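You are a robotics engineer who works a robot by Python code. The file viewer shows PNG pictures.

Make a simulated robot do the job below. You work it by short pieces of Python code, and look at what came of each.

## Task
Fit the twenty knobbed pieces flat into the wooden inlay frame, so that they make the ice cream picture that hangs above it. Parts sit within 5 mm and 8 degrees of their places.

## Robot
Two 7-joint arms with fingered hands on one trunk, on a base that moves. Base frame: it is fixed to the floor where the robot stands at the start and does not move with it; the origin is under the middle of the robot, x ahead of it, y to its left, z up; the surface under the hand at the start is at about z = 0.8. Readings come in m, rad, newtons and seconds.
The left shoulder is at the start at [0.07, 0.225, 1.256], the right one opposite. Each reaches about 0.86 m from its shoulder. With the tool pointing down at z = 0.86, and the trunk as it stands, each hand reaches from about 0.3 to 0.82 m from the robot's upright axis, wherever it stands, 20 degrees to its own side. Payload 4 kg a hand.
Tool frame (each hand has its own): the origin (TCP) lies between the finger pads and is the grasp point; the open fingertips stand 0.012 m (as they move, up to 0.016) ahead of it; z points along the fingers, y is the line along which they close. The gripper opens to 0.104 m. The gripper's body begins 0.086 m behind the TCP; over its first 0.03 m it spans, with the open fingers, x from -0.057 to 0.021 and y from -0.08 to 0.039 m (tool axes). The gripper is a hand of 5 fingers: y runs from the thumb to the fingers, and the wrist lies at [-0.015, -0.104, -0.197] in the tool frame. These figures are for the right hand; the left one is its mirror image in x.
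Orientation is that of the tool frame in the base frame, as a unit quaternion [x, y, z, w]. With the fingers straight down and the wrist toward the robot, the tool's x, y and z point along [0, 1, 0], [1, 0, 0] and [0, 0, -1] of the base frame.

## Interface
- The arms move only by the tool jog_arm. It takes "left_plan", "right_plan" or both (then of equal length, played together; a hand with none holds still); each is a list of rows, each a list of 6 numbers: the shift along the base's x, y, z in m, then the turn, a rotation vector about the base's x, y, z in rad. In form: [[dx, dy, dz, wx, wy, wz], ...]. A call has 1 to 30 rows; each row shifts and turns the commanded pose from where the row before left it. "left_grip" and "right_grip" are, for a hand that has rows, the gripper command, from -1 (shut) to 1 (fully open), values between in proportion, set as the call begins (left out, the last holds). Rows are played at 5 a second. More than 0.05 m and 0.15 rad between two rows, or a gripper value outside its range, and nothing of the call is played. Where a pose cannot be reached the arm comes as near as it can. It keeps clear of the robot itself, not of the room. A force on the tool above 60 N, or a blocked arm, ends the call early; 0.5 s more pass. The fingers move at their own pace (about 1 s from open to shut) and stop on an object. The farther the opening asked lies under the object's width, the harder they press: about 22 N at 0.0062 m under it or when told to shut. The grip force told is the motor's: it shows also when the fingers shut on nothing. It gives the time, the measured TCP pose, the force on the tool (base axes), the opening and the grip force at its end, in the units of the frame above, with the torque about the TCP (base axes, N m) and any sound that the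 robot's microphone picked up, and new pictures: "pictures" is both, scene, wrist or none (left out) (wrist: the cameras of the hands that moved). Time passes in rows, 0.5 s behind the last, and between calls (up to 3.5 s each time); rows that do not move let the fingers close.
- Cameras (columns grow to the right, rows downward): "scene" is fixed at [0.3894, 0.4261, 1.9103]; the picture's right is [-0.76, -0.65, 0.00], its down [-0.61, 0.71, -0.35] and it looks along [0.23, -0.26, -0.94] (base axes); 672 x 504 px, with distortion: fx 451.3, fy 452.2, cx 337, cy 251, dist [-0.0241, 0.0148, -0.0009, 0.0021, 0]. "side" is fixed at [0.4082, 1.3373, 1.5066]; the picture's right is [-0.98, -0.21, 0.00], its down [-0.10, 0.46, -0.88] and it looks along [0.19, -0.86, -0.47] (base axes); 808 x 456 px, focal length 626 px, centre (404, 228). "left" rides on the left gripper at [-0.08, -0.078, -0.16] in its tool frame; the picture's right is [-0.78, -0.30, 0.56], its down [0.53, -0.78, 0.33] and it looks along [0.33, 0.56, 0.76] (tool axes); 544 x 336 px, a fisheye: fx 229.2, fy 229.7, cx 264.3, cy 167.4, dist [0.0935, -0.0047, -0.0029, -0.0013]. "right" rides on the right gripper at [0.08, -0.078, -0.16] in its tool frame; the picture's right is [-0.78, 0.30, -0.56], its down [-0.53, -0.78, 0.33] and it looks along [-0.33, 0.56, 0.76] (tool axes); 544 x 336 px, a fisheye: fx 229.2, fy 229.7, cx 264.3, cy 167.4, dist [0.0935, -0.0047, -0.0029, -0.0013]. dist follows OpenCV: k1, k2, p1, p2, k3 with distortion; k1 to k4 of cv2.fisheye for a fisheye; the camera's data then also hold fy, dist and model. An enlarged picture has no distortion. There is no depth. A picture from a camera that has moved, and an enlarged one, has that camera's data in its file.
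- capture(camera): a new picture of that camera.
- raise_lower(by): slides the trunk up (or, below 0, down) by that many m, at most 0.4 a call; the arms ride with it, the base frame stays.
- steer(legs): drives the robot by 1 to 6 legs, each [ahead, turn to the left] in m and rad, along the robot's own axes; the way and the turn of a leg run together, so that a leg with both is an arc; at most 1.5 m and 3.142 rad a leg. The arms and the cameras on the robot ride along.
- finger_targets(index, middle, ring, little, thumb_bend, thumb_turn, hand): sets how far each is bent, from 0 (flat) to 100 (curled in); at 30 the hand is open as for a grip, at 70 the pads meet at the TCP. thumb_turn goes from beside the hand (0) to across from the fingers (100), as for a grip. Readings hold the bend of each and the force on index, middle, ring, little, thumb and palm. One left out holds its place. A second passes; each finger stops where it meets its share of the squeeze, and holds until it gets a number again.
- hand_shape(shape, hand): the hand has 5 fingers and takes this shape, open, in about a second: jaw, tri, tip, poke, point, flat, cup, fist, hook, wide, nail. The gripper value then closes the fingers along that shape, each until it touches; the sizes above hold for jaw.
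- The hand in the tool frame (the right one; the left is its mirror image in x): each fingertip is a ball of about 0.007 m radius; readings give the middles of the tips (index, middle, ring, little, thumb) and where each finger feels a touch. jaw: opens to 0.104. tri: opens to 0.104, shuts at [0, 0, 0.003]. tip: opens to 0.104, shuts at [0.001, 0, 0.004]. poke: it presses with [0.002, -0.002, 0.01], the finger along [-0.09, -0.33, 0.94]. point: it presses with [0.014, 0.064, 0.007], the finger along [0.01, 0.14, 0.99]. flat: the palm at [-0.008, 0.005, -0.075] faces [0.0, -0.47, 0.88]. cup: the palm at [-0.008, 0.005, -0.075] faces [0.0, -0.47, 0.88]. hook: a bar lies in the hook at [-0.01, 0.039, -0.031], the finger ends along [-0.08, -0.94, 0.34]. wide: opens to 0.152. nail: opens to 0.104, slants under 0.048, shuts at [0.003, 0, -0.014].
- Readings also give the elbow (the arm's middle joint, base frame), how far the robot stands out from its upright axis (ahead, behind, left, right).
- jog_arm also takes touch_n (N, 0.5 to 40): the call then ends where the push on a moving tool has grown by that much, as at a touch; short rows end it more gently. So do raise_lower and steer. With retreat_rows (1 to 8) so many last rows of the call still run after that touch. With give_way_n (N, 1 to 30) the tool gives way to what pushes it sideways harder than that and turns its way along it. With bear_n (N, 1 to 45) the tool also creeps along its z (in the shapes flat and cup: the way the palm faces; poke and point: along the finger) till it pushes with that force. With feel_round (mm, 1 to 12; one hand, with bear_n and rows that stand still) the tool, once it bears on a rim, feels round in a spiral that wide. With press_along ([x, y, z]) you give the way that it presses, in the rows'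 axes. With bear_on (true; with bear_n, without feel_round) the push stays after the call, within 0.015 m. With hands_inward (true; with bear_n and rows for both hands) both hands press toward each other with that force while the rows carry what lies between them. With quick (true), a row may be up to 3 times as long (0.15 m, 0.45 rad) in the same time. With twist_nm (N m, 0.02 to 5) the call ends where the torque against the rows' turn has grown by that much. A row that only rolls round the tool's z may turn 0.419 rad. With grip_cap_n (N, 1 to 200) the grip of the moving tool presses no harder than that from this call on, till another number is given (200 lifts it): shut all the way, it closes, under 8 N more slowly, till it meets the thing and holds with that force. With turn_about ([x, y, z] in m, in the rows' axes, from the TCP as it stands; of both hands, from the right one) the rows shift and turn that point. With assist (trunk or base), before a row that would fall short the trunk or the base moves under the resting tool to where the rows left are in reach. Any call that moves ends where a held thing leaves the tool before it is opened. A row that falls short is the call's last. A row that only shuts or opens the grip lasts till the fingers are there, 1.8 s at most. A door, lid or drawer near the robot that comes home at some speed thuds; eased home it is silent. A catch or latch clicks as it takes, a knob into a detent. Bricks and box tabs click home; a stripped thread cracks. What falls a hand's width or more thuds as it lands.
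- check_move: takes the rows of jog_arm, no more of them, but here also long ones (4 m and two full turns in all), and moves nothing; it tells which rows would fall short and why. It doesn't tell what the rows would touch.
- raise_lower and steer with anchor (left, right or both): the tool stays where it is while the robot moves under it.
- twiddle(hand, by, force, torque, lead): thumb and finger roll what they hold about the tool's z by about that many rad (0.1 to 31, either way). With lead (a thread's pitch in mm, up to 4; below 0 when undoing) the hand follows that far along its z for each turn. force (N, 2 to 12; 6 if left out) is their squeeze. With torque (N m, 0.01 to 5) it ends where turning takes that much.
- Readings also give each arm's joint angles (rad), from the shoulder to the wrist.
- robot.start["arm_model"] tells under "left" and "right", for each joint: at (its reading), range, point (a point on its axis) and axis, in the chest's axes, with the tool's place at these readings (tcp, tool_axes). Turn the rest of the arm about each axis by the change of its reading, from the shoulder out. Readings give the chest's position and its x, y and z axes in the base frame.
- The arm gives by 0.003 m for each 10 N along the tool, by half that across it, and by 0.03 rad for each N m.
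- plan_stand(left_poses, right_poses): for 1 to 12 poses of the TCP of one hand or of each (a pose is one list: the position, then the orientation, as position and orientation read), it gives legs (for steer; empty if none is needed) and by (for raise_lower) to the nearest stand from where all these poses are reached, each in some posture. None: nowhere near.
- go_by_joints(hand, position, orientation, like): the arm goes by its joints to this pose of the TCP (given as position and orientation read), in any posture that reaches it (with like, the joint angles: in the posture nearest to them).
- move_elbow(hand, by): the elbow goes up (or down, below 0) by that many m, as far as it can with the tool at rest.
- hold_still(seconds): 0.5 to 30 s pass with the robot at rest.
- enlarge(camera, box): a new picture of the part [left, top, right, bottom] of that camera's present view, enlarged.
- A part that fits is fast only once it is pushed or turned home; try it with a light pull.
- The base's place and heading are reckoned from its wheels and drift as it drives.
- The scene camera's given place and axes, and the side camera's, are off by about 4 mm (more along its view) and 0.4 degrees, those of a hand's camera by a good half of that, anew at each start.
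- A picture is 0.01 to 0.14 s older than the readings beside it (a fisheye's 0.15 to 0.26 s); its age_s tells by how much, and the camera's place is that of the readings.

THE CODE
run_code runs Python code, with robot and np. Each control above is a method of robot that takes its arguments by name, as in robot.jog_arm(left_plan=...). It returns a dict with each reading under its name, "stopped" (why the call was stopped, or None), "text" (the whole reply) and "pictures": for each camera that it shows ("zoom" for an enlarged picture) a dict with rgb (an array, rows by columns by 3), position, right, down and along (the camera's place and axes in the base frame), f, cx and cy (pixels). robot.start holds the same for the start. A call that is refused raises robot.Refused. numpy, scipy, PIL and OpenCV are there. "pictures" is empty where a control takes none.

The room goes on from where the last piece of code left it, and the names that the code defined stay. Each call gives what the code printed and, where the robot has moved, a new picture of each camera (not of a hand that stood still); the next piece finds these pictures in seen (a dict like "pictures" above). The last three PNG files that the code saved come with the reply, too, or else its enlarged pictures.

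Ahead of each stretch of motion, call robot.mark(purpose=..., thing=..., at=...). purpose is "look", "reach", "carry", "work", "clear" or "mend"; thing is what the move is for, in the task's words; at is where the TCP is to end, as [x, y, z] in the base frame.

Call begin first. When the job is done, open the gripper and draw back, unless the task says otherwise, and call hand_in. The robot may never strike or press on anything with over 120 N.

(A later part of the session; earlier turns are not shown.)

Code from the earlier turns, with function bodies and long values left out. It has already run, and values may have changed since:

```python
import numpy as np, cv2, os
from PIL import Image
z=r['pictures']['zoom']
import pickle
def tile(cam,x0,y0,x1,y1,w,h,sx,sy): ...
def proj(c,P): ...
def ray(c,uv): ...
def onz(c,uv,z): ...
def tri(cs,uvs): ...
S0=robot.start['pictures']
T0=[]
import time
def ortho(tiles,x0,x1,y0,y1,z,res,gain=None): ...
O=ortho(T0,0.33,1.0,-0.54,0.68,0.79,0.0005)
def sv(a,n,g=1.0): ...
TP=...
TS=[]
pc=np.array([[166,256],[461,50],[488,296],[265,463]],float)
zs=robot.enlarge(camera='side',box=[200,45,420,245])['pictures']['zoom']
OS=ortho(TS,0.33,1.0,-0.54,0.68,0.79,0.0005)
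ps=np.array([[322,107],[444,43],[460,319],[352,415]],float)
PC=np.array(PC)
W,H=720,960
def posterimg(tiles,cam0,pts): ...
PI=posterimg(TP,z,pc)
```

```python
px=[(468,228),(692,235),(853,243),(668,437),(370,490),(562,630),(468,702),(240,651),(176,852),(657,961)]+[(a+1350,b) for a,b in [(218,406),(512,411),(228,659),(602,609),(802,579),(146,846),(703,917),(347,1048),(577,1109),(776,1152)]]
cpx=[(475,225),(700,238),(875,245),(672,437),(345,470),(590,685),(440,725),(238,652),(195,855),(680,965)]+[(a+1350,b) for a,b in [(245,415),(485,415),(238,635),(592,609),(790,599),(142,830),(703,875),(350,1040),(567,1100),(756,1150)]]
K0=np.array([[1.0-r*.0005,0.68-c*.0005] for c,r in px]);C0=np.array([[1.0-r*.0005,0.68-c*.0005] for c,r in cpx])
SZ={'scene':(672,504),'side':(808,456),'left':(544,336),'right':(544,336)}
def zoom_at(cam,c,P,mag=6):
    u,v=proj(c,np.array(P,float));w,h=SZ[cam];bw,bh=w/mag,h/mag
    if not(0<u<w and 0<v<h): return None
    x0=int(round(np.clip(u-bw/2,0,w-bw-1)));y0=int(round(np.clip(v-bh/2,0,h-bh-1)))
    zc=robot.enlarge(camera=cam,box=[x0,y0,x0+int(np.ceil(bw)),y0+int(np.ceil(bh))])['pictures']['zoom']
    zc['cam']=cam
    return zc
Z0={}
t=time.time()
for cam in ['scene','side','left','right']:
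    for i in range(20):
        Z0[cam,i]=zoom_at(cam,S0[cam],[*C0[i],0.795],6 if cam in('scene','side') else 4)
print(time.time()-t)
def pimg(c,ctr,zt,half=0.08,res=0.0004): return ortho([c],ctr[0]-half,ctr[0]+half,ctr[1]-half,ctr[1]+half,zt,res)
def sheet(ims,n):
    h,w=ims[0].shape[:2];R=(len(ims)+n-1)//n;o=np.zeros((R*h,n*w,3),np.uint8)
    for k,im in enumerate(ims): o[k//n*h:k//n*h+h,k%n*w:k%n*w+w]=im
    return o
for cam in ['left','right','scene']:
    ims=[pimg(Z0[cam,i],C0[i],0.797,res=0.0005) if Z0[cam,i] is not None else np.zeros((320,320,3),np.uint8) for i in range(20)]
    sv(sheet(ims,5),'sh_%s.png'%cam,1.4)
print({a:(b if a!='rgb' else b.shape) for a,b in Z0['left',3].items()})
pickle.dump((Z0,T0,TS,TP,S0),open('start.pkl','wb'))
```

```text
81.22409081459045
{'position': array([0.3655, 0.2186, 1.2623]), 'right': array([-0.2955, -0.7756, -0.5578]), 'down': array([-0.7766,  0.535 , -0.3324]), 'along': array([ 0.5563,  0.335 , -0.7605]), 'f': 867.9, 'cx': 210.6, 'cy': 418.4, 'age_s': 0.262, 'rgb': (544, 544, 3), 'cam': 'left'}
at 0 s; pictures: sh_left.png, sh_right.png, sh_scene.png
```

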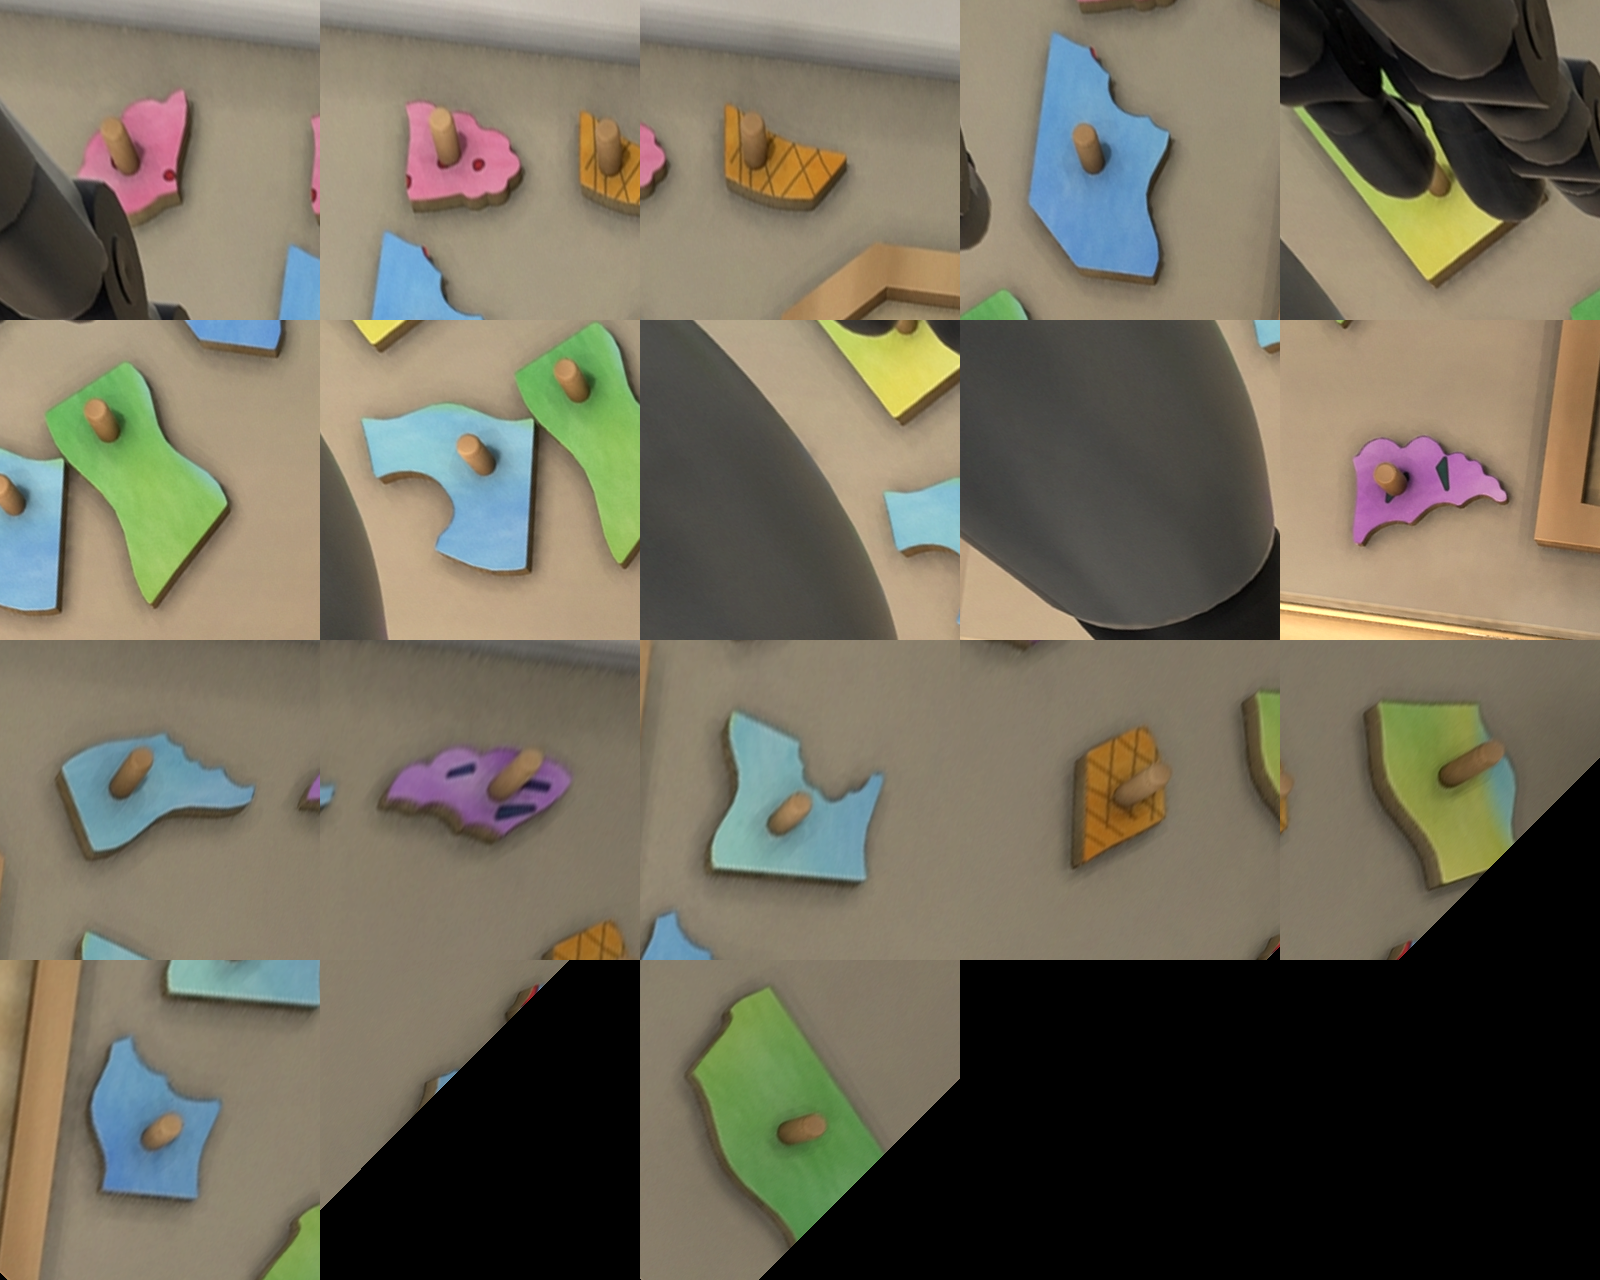

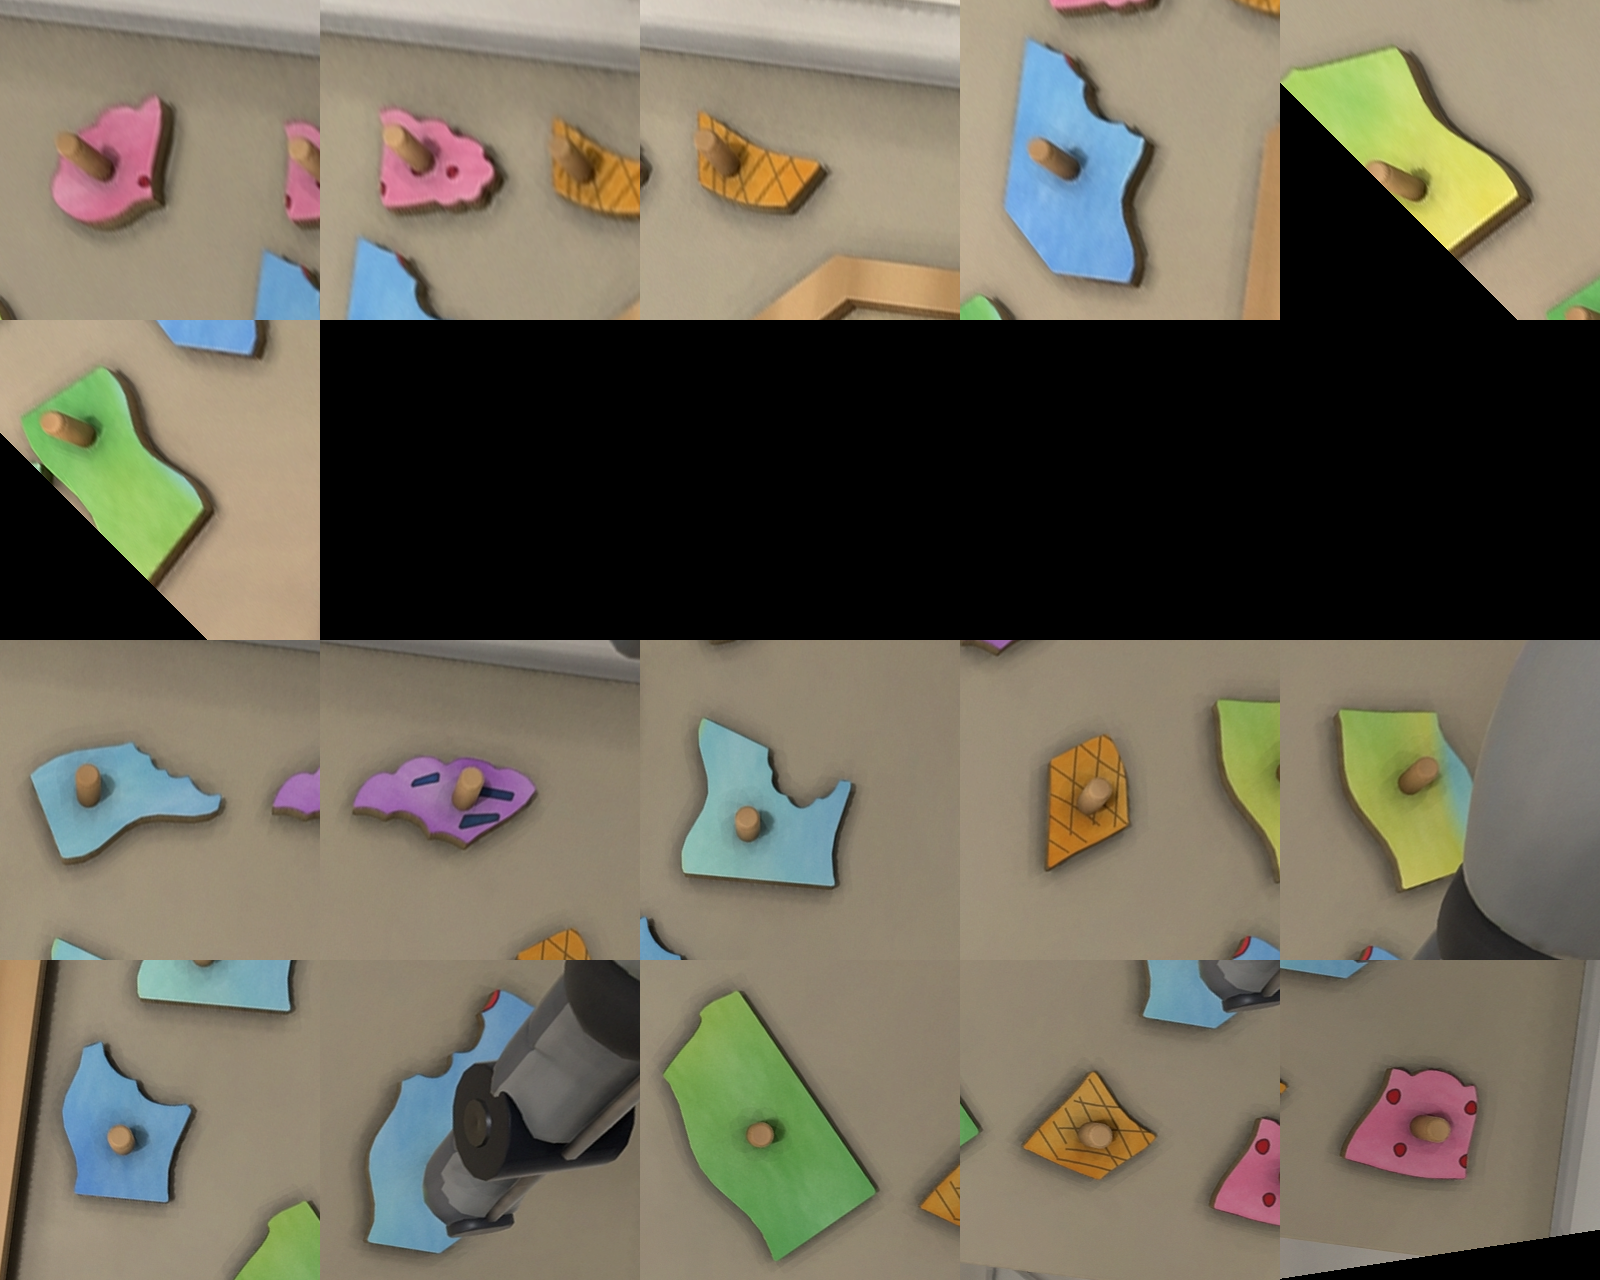

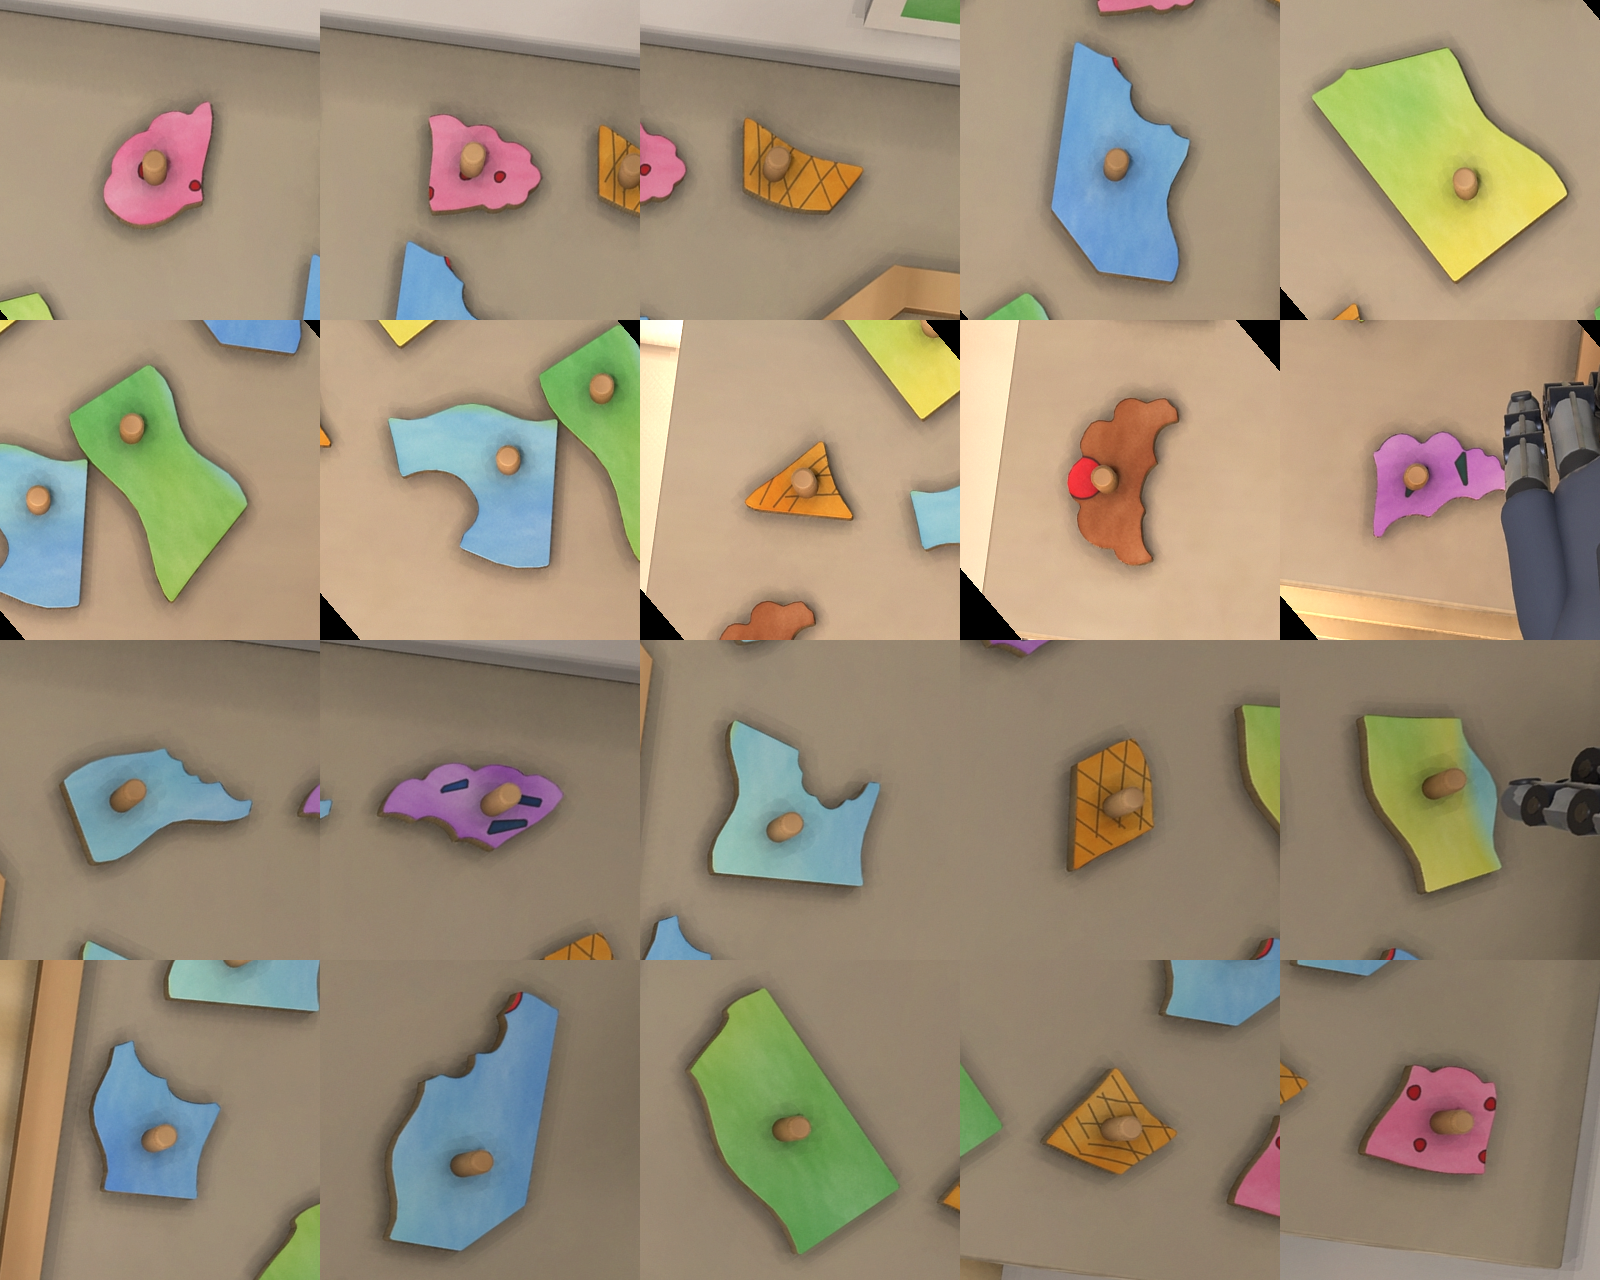

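```python
from scipy import ndimage as ndi
CL=['pink','pink','orange','blue','green','green','blue','orange','brown','pink','blue','pink','blue','orange','green','blue','blue','green','orange','pink']
def score(im,cl):
    f=cv2.GaussianBlur(im.astype(np.float32),(0,0),0.8);R,G,B=f[...,0],f[...,1],f[...,2]
    if cl=='pink': s=(R+B)/2-G
    elif cl=='orange': s=R-B-0.35*G+10
    elif cl=='brown': s=R-G-0.2*G
    elif cl=='blue': s=(G+B)/2-R+8
    else: s=np.maximum(G-0.5*R-0.5*B+0.0, G-R+8)
    return s
def segment(im,cl,seed=None):
    s=score(im,cl)
    h,w=s.shape
    bg=np.median(s[im.sum(-1)>0])
    cen=s[h//2-60:h//2+60,w//2-60:w//2+60]
    hi=np.percentile(cen,70)
    m=s>bg+0.5*(hi-bg)
    return m,s,bg,hi
RES=0.00025;HALF=0.075
ims=[]
for i in [0,2,8,3,14,13,11,16]:
    im=pimg(Z0['scene',i],C0[i],0.80,HALF,RES)
    m,s,bg,hi=segment(im,CL[i])
    v=np.clip(im*1.6,0,255).astype(np.uint8)
    cs,_=cv2.findContours(m.astype(np.uint8),cv2.RETR_LIST,cv2.CHAIN_APPROX_NONE)
    v2=v.copy();cv2.drawContours(v2,cs,-1,(255,255,255),1)
    ims.append(v2[60:540,90:510]);print(i,bg,hi)
sv(sheet(ims,4),'a.png')
im=pimg(Z0['scene',0],C0[0],0.80,0.04,0.0001);im2=pimg(Z0['scene',8],C0[8],0.80,0.04,0.0001)
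sv(np.hstack([im,im2]),'b.png',1.5)
```

```text
0 -1.8012123 44.951202
2 2.8508205 70.316536
8 -2.5681143 40.641514
3 -12.55978 53.648388
14 1.9807634 26.627253
13 4.5088606 65.80392
11 -1.3718796 33.25689
16 -8.800079 46.26569
at 0 s; pictures: a.png, b.png
```

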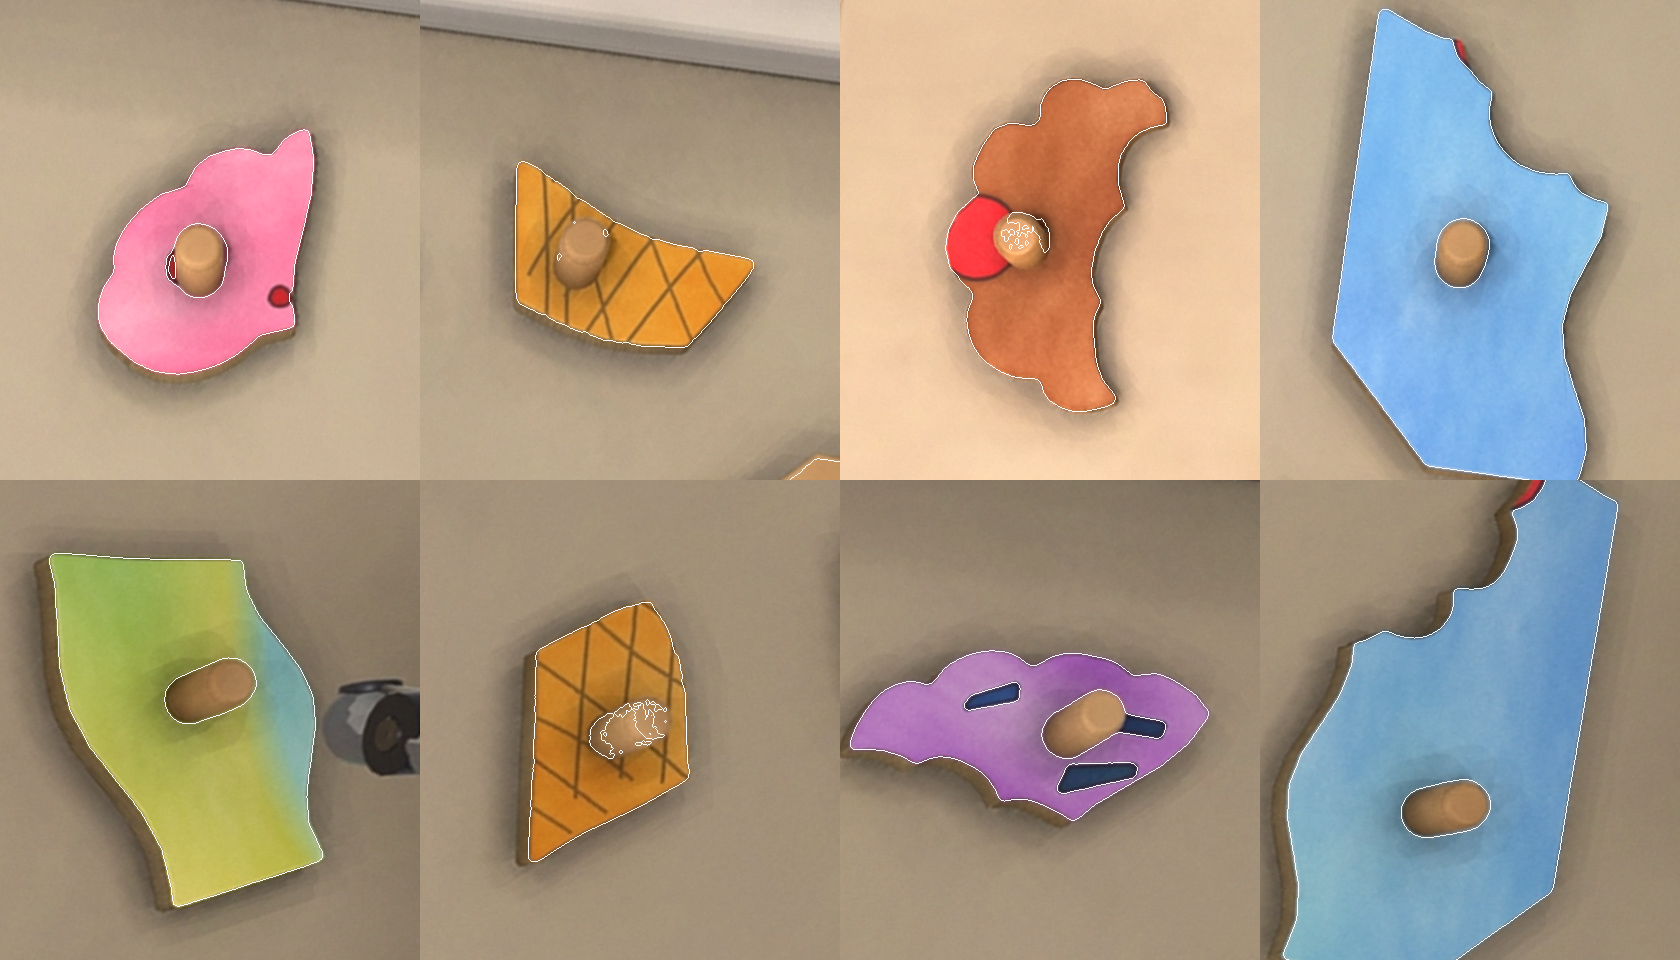

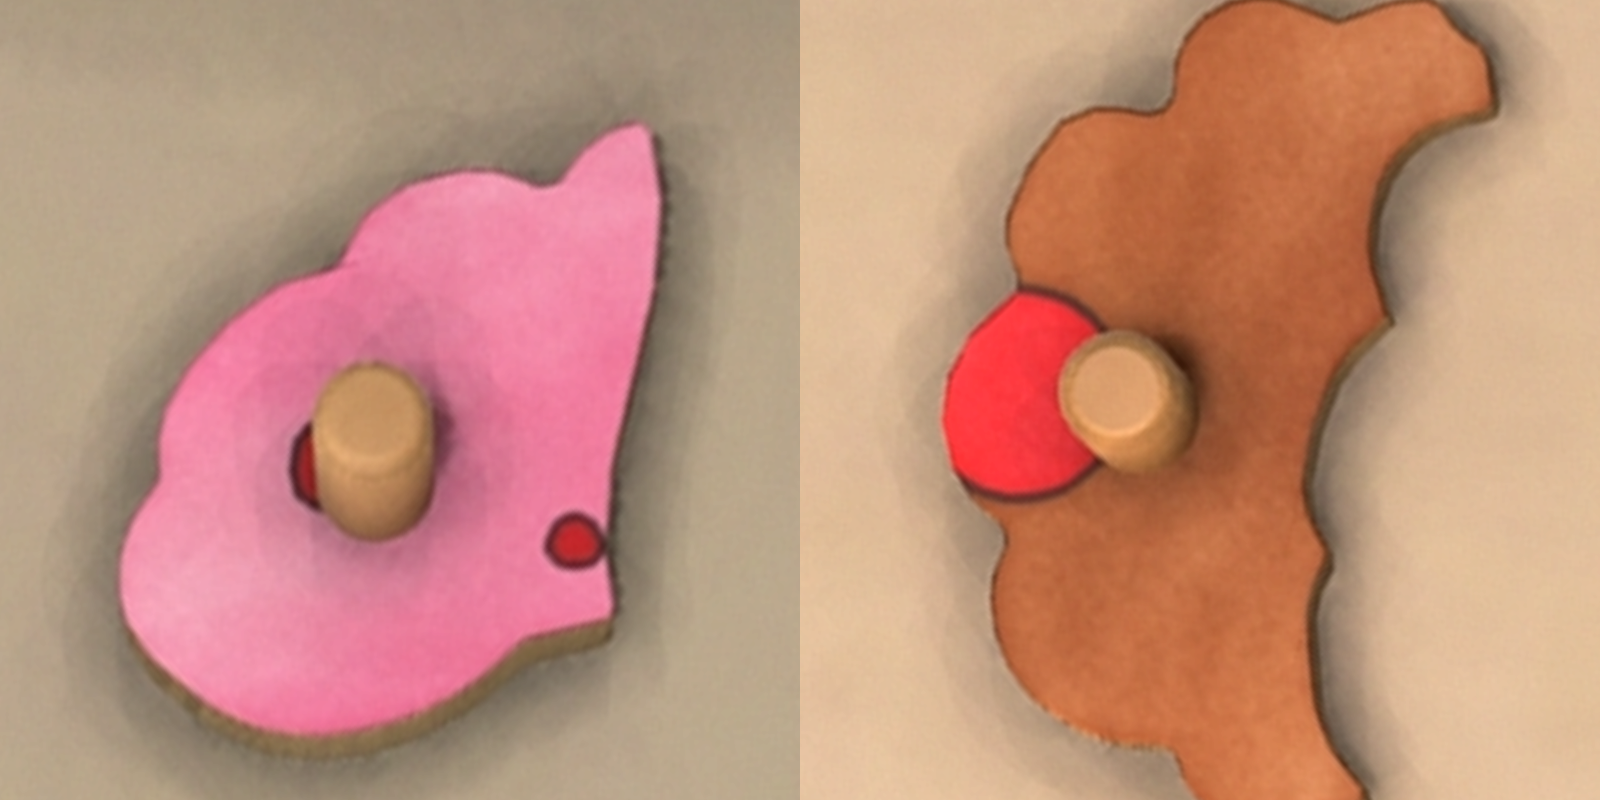

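```python
from scipy.spatial import cKDTree
from scipy.spatial.transform import Rotation as Rot
from scipy.optimize import least_squares
def resample(c,ds):
    c=np.vstack([c,c[:1]]);s=np.r_[0,np.cumsum(np.linalg.norm(np.diff(c,axis=0),axis=1))]
    n=int(s[-1]/ds);t=np.arange(n)*s[-1]/n
    return np.stack([np.interp(t,s,c[:,0]),np.interp(t,s,c[:,1])],1)
def area(c): return 0.5*np.sum(c[:,0]*np.roll(c[:,1],-1)-c[:,1]*np.roll(c[:,0],-1))
def normals(c,k=2):
    t=np.roll(c,-k,0)-np.roll(c,k,0);t/=np.linalg.norm(t,axis=1,keepdims=True)+1e-12
    return np.stack([t[:,1],-t[:,0]],1)*np.sign(area(c))
def contour(c,i,ctr,zt,half=0.085,res=RES):
    im=pimg(c,ctr,zt,half,res)
    s=score(im,CL[i]);h,w=s.shape
    valid=im.sum(-1)>0
    if valid[h//2-60:h//2+60,w//2-60:w//2+60].mean()<0.5: return None,im
    bg=np.median(s[valid]);hi=np.percentile(s[h//2-60:h//2+60,w//2-60:w//2+60],70)
    if hi-bg<15: return None,im
    if i in(3,16):
        f=cv2.GaussianBlur(im.astype(np.float32),(0,0),1.0);red=(f[...,0]-1.7*f[...,1])>0
        red=ndi.binary_dilation(red,iterations=2)&(ndi.distance_transform_edt(s<bg+.5*(hi-bg))<14)
        s=np.where(red,hi,s).astype(np.float32)
    m=(s>bg+0.5*(hi-bg))
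    if i in (3,16): m=ndi.binary_closing(m,iterations=2)|m
    m=ndi.binary_opening(m,iterations=1)
    lab,n=ndi.label(m);cnt=np.bincount(lab[h//2-60:h//2+60,w//2-60:w//2+60].ravel(),minlength=n+1);cnt[0]=0
    m=ndi.binary_fill_holes(lab==cnt.argmax())
    cs,_=cv2.findContours(m.astype(np.uint8),cv2.RETR_EXTERNAL,cv2.CHAIN_APPROX_NONE)
    p=max(cs,key=len)[:,0,:].astype(float)
    p=ndi.gaussian_filter1d(p,1.5,axis=0,mode='wrap');p=resample(p,2.0);nn=normals(p)
    ts=np.arange(-5,5.01,0.25)
    Q=p[:,None,:]+nn[:,None,:]*ts[None,:,None]
    pr=ndi.map_coordinates(s,[Q[...,1],Q[...,0]],order=1)
    ins=pr[:,:5].mean(1);out=pr[:,-5:].mean(1)
    fr=np.clip((pr-out[:,None])/np.maximum(ins-out,1e-3)[:,None],0,1)
    d=fr.mean(1)*10.25-5.125
    d=np.where(ins-out>0.5*(hi-bg),d,0.5)
    d=ndi.median_filter(d,5,mode='wrap')
    p=p+nn*np.clip(d,-1.5,2)[:,None]
    p=ndi.gaussian_filter1d(p,0.6,axis=0,mode='wrap')
    xy=np.stack([ctr[0]+half-(p[:,1]+.5)*res,ctr[1]+half-(p[:,0]+.5)*res],1)
    if area(xy)<0: xy=xy[::-1]
    return xy,im
CT={}
for (cam,i),c in Z0.items():
    if c is None: continue
    if (cam,i) in [('left',4),('left',7),('left',8),('left',16),('right',16)]: continue
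    xy,im=contour(c,i,C0[i],0.803)
    if xy is not None: CT[cam,i]=np.c_[xy,np.full(len(xy),0.803)]
for cam in ['side','left','right']:
    print(cam,[(i,tuple(np.round((CT[cam,i].mean(0)-CT['scene',i].mean(0))[:2]*1000).astype(int))) for i in range(20) if (cam,i) in CT])
```

```text
side [(0, (np.int64(-2), np.int64(7))), (1, (np.int64(-2), np.int64(5))), (2, (np.int64(-2), np.int64(8))), (3, (np.int64(-2), np.int64(5))), (4, (np.int64(-3), np.int64(7))), (5, (np.int64(0), np.int64(7))), (6, (np.int64(-2), np.int64(3))), (7, (np.int64(-3), np.int64(6))), (8, (np.int64(-5), np.int64(7))), (9, (np.int64(-5), np.int64(0))), (10, (np.int64(0), np.int64(2))), (11, (np.int64(-1), np.int64(-3))), (12, (np.int64(-3), np.int64(-1))), (13, (np.int64(0), np.int64(-7))), (14, (np.int64(0), np.int64(-2))), (15, (np.int64(-3), np.int64(-1))), (16, (np.int64(-5), np.int64(-2))), (17, (np.int64(-3), np.int64(-3))), (18, (np.int64(-2), np.int64(-5))), (19, (np.int64(-2), np.int64(-4)))]
left [(0, (np.int64(2), np.int64(10))), (1, (np.int64(3), np.int64(10))), (2, (np.int64(4), np.int64(11))), (3, (np.int64(0), np.int64(9))), (5, (np.int64(-2), np.int64(8))), (6, (np.int64(-3), np.int64(9))), (9, (np.int64(-4), np.int64(4))), (10, (np.int64(3), np.int64(1))), (11, (np.int64(4), np.int64(-4))), (12, (np.int64(1), np.int64(1))), (13, (np.int64(3), np.int64(-5))), (14, (np.int64(5), np.int64(-5))), (15, (np.int64(-1), np.int64(1))), (17, (np.int64(4), np.int64(4)))]
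right [(0, (np.int64(-1), np.int64(20))), (1, (np.int64(1), np.int64(19))), (2, (np.int64(0), np.int64(17))), (3, (np.int64(-2), np.int64(17))), (4, (np.int64(4), np.int64(11))), (5, (np.int64(3), np.int64(17))), (10, (np.int64(1), np.int64(13))), (11, (np.int64(1), np.int64(12))), (12, (np.int64(-1), np.int64(12))), (13, (np.int64(0), np.int64(11))), (14, (np.int64(2), np.int64(12))), (15, (np.int64(-1), np.int64(12))), (17, (np.int64(-2), np.int64(10))), (18, (np.int64(-2), np.int64(9))), (19, (np.int64(-1), np.int64(9)))]
at 0 s; pictures: none, as the robot has not moved
```

```python
def camR(c): return np.stack([c['right'],c['down'],c['along']],1)
def corr(c,d):
    # d: 3 shift + 3 rotvec, in camera's own axes
    R=camR(c);R2=R@Rot.from_rotvec(d[3:6]).as_matrix()
    o=dict(c);o['position']=c['position']+R@d[:3];o['right'],o['down'],o['along']=R2.T
    return o
def tocam(c,P):
    d=(P-c['position'])@np.linalg.inv(camR(c)).T
    return d/d[:,2:]
def hit(c,n,zt):
    d=n@camR(c).T;t=(zt-c['position'][2])/d[:,2]
    return (c['position']+d*t[:,None])[:,:2]
NR={k:tocam(Z0[k],v) for k,v in CT.items()}
cams=['scene','side','left','right']
SIG={'scene':[.003,.003,.005,.005,.005,.005],'side':[.003,.003,.005,.005,.005,.005],'left':[.0017,.0017,.0025,.003,.003,.003],'right':[.0017,.0017,.0025,.003,.003,.003]}
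def unpack(x): return {c:corr(S0[c],x[6*k:6*k+6]) for k,c in enumerate(cams)},x[24]
def match(x,thr,init=False):
    cc,zt=unpack(x);M=[]
    for (cam,i),n in NR.items():
        if cam=='scene': continue
        a=hit(cc['scene'],NR['scene',i],zt);b=hit(cc[cam],n[::4],zt)
        tr=cKDTree(a)
        if init:
            best=None
            for dx in np.arange(-.01,.01,.001):
                for dy in np.arange(-.024,.012,.001):
                    s=(tr.query(b[::3]+[dx,dy],distance_upper_bound=.0012)[0]<1).sum()
                    if best is None or s>best[0]: best=(s,dx,dy)
            b=b+best[1:]
        d,j=tr.query(b);na=normals(a)[j];nb=normals(hit(cc[cam],n,zt))[::4]
        ok=(d<thr)&((na*nb).sum(1)>0.85)
        M.append((cam,i,n[::4][ok],NR['scene',i][j[ok]],na[ok]))
    return M
def resid(x,M):
    cc,zt=unpack(x);r=[]
    for cam,i,nb,na,nn in M:
        r.append(((hit(cc[cam],nb,zt)-hit(cc['scene'],na,zt))*nn).sum(1)/0.0003)
    return np.concatenate(r)
def full(x,M):
    r=resid(x,M);r=np.sign(r)*np.sqrt(2*(np.sqrt(1+r*r)-1))*0.3
    return np.r_[r,np.concatenate([x[6*k:6*k+6]/SIG[c] for k,c in enumerate(cams)])]
x=np.zeros(25);x[24]=0.803
M=match(x,0.0015,True)
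for it in range(5):
    so=least_squares(full,x,args=(M,),x_scale=0.003);x=so.x
    print(it,np.std(resid(x,M))*0.3,x[24],len(resid(x,M)))
    M=match(x,0.001)
for k,c in enumerate(cams): print(c,np.round(x[6*k:6*k+3]*1000,1),np.round(np.degrees(x[6*k+3:6*k+6]),2))
cov=np.linalg.inv(so.jac.T@so.jac);print(np.sqrt(np.diag(cov))[24])
XC=x.copy()
cc,zt=unpack(x)
for cam,i,nb,na,nn in M:
    r=((hit(cc[cam],nb,zt)-hit(cc['scene'],na,zt))*nn).sum(1)
    s=np.linalg.lstsq(np.c_[nn,np.ones(len(nn))],r,rcond=None)[0]
    print(cam,i,len(r),np.round(s*1000,2),end=' | ')
```

```text
0 0.2439127578080787 0.808503066110757 5676
1 0.1922443498583436 0.8083811973021251 5630
2 0.1922257273787343 0.8083811620096862 5630
3 0.19222078908626353 0.808381181545094 5630
4 0.19222079311398996 0.8083811815077436 5630
scene [-0.3 -0.2 -6.3] [-0.43 -0.14 -0.19]
side [ 1.1 -3.1  3.6] [-0.11 -0.01  0.02]
left [-0.6 -0.1  3. ] [-0.21 -0.19  0.19]
right [-0.4  0.9  0.3] [-0.1  -0.03  0.07]
0.002030018186098333
side 0 95 [ 0.04 -0.02 -0.03] | side 1 84 [-0.03 -0.04 -0.02] | side 2 42 [0.04 0.25 0.04] | side 3 160 [-0.08 -0.01 -0.07] | side 4 180 [-0.02  0.01 -0.04] | side 5 148 [-0.05  0.07 -0.07] | side 6 148 [ 0.   -0.04 -0.03] | side 7 64 [ 0.09  0.   -0.08] | side 8 118 [ 0.11  0.09 -0.1 ] | side 9 99 [-0.05  0.02  0.  ] | side 10 119 [ 0.08 -0.09 -0.02] | side 11 99 [-0.04 -0.02  0.02] | side 12 150 [-0.11 -0.11  0.01] | side 13 71 [-0.01  0.31  0.15] | side 14 125 [0.04 0.1  0.1 ] | side 15 112 [ 0.1  -0.11 -0.01] | side 16 172 [-0.05 -0.02 -0.07] | side 17 169 [-0.01 -0.03 -0.03] | side 18 78 [0.02 0.2  0.14] | side 19 94 [ 0.02  0.02 -0.02] | left 0 70 [-0.07 -0.06 -0.07] | left 1 86 [ 0.16 -0.01 -0.06] | left 2 78 [-0.5  -0.21  0.19] | left 3 159 [ 0.21  0.08 -0.06] | left 5 154 [-0.03  0.02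 -0.08] | left 6 153 [-0.06 -0.04 -0.08] | left 9 99 [-0.08  0.08 -0.01] | left 10 123 [ 0.08 -0.07  0.  ] | left 11 101 [0.03 0.12 0.45] | left 12 155 [ 0.06 -0.19  0.18] | left 13 81 [-0.28  0.24  0.27] | left 14 117 [-0.02  0.03  0.09] | left 15 120 [ 0.3  -0.11  0.12] | left 17 130 [-0.08  0.04 -0.02] | right 0 86 [-0.1  -0.1  -0.03] | right 1 84 [-0.03  0.11 -0.01] | right 2 64 [-0.44 -0.21  0.37] | right 3 155 [ 0.04  0.03 -0.01] | right 4 100 [ 0.07  0.01 -0.01] | right 5 126 [ 0.07  0.03 -0.16] | right 10 121 [ 0.1  -0.   -0.02] | right 11 108 [-0.04 -0.04  0.06] | right 12 154 [-0.11 -0.07  0.04] | right 13 89 [-0.33  0.02  0.33] | right 14 108 [ 0.1   0.08 -0.06] | right 15 120 [ 0.07 -0.02  0.03] | right 17 174 [-0.07 -0.02  0.01] | right 18 87 [ 0.19 -0.09  0.09] | right 19 101 [-0.05  0.1   0.01] |
at 0 s; pictures: none, as the robot has not moved
```

```python
DC={c:XC[6*k:6*k+6].copy() for k,c in enumerate(cams)};ZT=XC[24]
def cz(c): return corr(c,DC[c['cam']])
PW={}
for i in range(20):
    key=('left',9) if i==9 else ('scene',i)
    PW[i]=resample(hit(cz(Z0[key]),NR[key],ZT),0.0005)
print([round(area(PW[i])*1e4,1) for i in range(20)],sum(area(PW[i]) for i in range(20)))
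def knob_sil(c,k,zb,r0,r1,h,n=48):
    a=np.arange(n)*2*np.pi/n;u=np.stack([np.cos(a),np.sin(a)],1)
    P=np.vstack([np.c_[k+r0*u,np.full(n,zb)],np.c_[k+r1*u,np.full(n,zb+h-0.001)],np.c_[k+(r1-0.001)*u,np.full(n,zb+h)]])
    uv=proj(c,P);hull=cv2.convexHull(uv.astype(np.float32),returnPoints=False)[:,0]
    return uv[hull]
def samp(im,uv): return np.stack([ndi.map_coordinates(im[...,k],[uv[...,1],uv[...,0]],order=1,mode='nearest') for k in range(im.shape[2])],-1)
def chrom(c):
    if 'chr' not in c:
        f=cv2.GaussianBlur(c['rgb'].astype(np.float32),(0,0),0.7)+4;l=np.log(f)
        c['chr']=np.dstack([l-l.mean(-1,keepdims=True),0.35*l.mean(-1)])
    return c['chr']
def silscore(c,k,r0,r1,h,zb=None):
    s=knob_sil(c,k,ZT if zb is None else zb,r0,r1,h);s=resample(s,1.0);n=normals(s,1)
    d=np.linalg.norm(samp(chrom(c),s+n*1.0)-samp(chrom(c),s-n*1.0),axis=1)
    return np.minimum(d,0.35).mean()
from scipy.optimize import minimize
KN={}
for i in [3,4,5,6,12,15,16,17]:
    cs=[cz(Z0[c,i]) for c in ['scene','side']]
    for c in cs: chrom(c)
    k0=onz(cs[0],proj(Z0['scene',i],np.array([*K0[i],0.79])),ZT+0.01)[0,:2]
    best=max(((sum(silscore(c,k0+[a,b],.006,.0055,h) for c in cs),a,b,h) for a in np.arange(-.002,.0021,.0005) for b in np.arange(-.002,.0021,.0005) for h in (.017,.018,.019,.02,.021,.022)))
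    f=lambda p:-sum(silscore(c,k0+p[:2]*1e-3,*(p[2:]*1e-3)) for c in cs)
    p0=np.array([best[1]*1e3,best[2]*1e3,6,5.5,best[3]*1e3])
    s=minimize(f,p0,method='Nelder-Mead',options=dict(initial_simplex=np.vstack([p0,p0+0.4*np.eye(5)])))
    print(i,np.round(s.x,2),s.fun)
```

```text
[np.float64(22.0), np.float64(19.5), np.float64(15.4), np.float64(52.0), np.float64(73.4), np.float64(47.0), np.float64(42.0), np.float64(10.5), np.float64(26.0), np.float64(21.4), np.float64(28.4), np.float64(22.5), np.float64(39.0), np.float64(18.2), np.float64(40.3), np.float64(30.3), np.float64(62.4), np.float64(68.0), np.float64(17.0), np.float64(25.0)] 0.06803824199342638
3 [ 1.23 -0.81  5.56  5.85 14.89] -0.6973180174827576
4 [ 1.28  0.36  5.88  5.86 15.02] -0.31664276123046875
5 [ 0.67 -0.07  5.83  5.99 14.95] -0.5438224077224731
6 [ 0.6   0.09  5.77  5.85 15.04] -0.6601526141166687
12 [ 0.74 -2.08  5.61  5.79 15.16] -0.6664414405822754
15 [ 0.47 -2.06  5.8   5.69 15.16] -0.634903073310852
16 [ 0.49 -2.31  5.57  5.54 15.22] -0.6494960188865662
17 [ 0.25 -2.34  5.76  5.94 15.02] -0.5001201033592224
at 0 s; pictures: none, as the robot has not moved
```

```python
ims=[]
for i in [3,6,16,7]:
    c=cz(Z0['side',i]);k0=onz(cz(Z0['scene',i]),proj(Z0['scene',i],np.array([*K0[i],0.79])),ZT+0.008)[0]
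    u,v=proj(c,k0).astype(int);ims.append(cv2.resize(c['rgb'][v-50:v+50,u-50:u+50],None,fx=4,fy=4,interpolation=cv2.INTER_CUBIC))
sv(np.hstack(ims),'a.png',1.4)
for c in T0: c['cam']='scene'
for c in TS: c['cam']='side'
FZ={}
for cam in ['left','right']:
    FZ[cam]=[zoom_at(cam,S0[cam],[a,b,0.81],3) for a,b in [(0.76,0.19),(0.73,0.0),(0.53,0.22),(0.5,0.03),(0.63,0.11)]]
    FZ[cam]=[c for c in FZ[cam] if c is not None]
FZ['scene']=T0;FZ['side']=TS
ims=[ortho([cz(c) for c in FZ[cam]],0.44,0.84,-0.05,0.29,0.817,0.0005) for cam in cams]
sv(sheet(ims,2),'b.png',1.4)
```

```text
at 0 s; pictures: a.png, b.png
```

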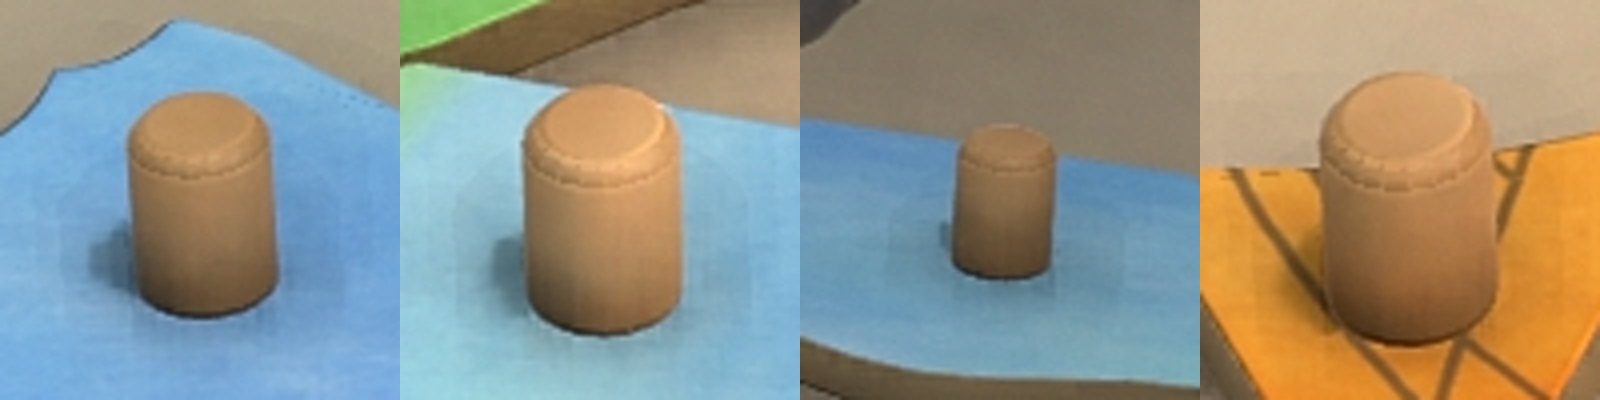

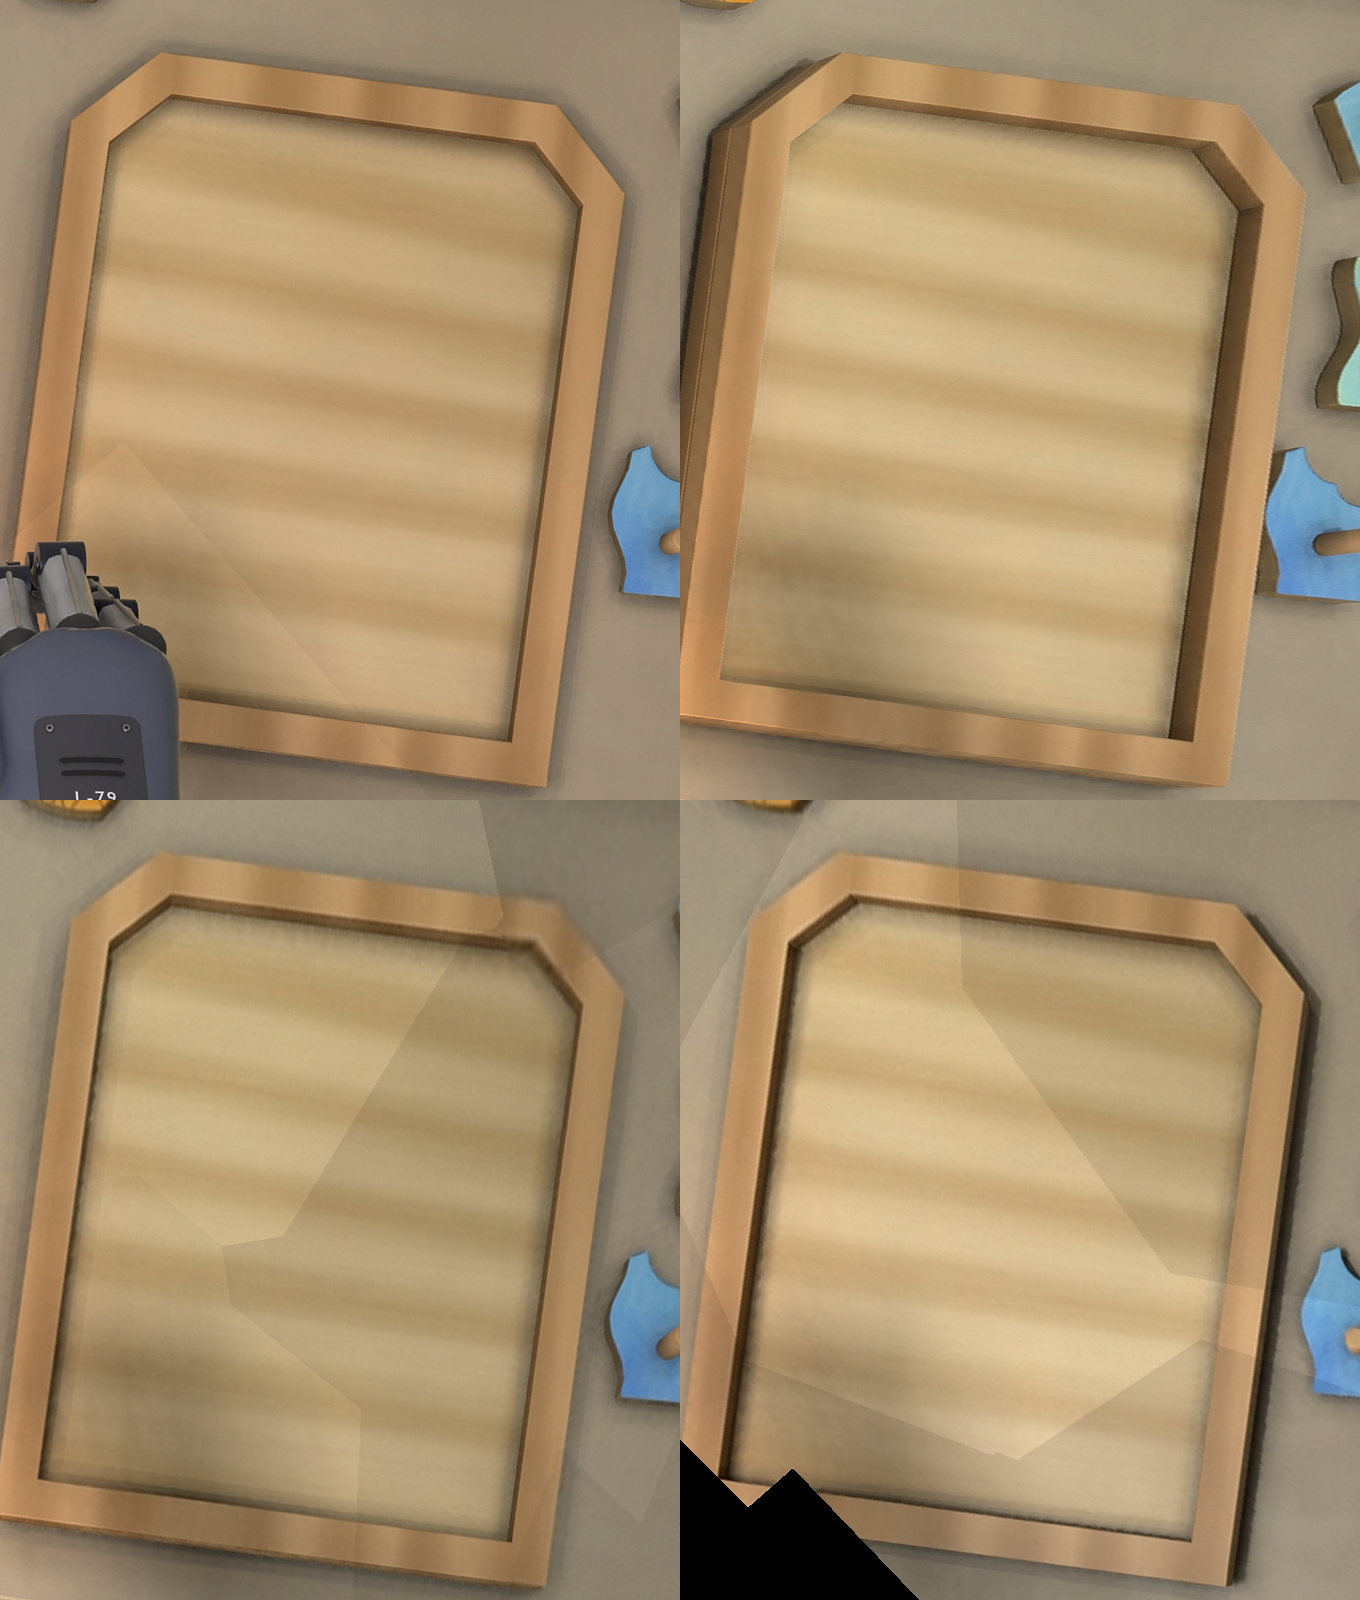

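```python
def px2w(c,r): return np.array([0.84-r*.0005,0.29-c*.0005])
FI=np.array([px2w(*p) for p in [(38,679),(511,741),(582,205),(535,142),(172,95),(109,143)]])
FO=np.array([px2w(*p) for p in [(-7,714),(546,787),(625,193),(557,105),(162,53),(71,122)]])
# frame model: centre, angle, width, height, chamfer
def fpoly(p):
    cx,cy,a,w,h,ch=p[:6]
    L=np.array([[-h/2,w/2],[-h/2,-w/2],[h/2-ch,-w/2],[h/2,-w/2+ch],[h/2,w/2-ch],[h/2-ch,w/2]])
    return L@R2(a).T+[cx,cy]
def R2(a): return np.array([[np.cos(a),-np.sin(a)],[np.sin(a),np.cos(a)]])
s=least_squares(lambda p:(fpoly(p)-FI).ravel(),[0.63,0.13,-0.13,0.24,0.3,0.028]);FP=s.x;print(FP,np.abs(s.fun).max())
def sampt(tiles,P,fn=None):
    sh=P.shape[:-1];out=np.full(sh+(3,),np.nan);best=np.full(sh,-1e9)
    for c in tiles:
        uv=proj(c,P);h,w=c['rgb'].shape[:2]
        s=np.minimum(np.minimum(uv[...,0],w-1-uv[...,0]),np.minimum(uv[...,1],h-1-uv[...,1]))
        s=np.broadcast_to(s.min(-1,keepdims=True),s.shape)
        ok=(s>0)&(s>best)
        if ok.any():
            v=samp(c['rgb'].astype(np.float32),uv);out[ok]=v[ok];best[ok]=s[ok]
    return out
import matplotlib
```

```text
[ 0.63284063  0.13304589 -0.1313849   0.2386031   0.29829566  0.02787452] 0.0003673907126780507
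Traceback (most recent call last):
  File "code12", line 22, in <module>
    import matplotlib
ModuleNotFoundError: No module named 'matplotlib'
at 0 s; pictures: none, as the robot has not moved
```

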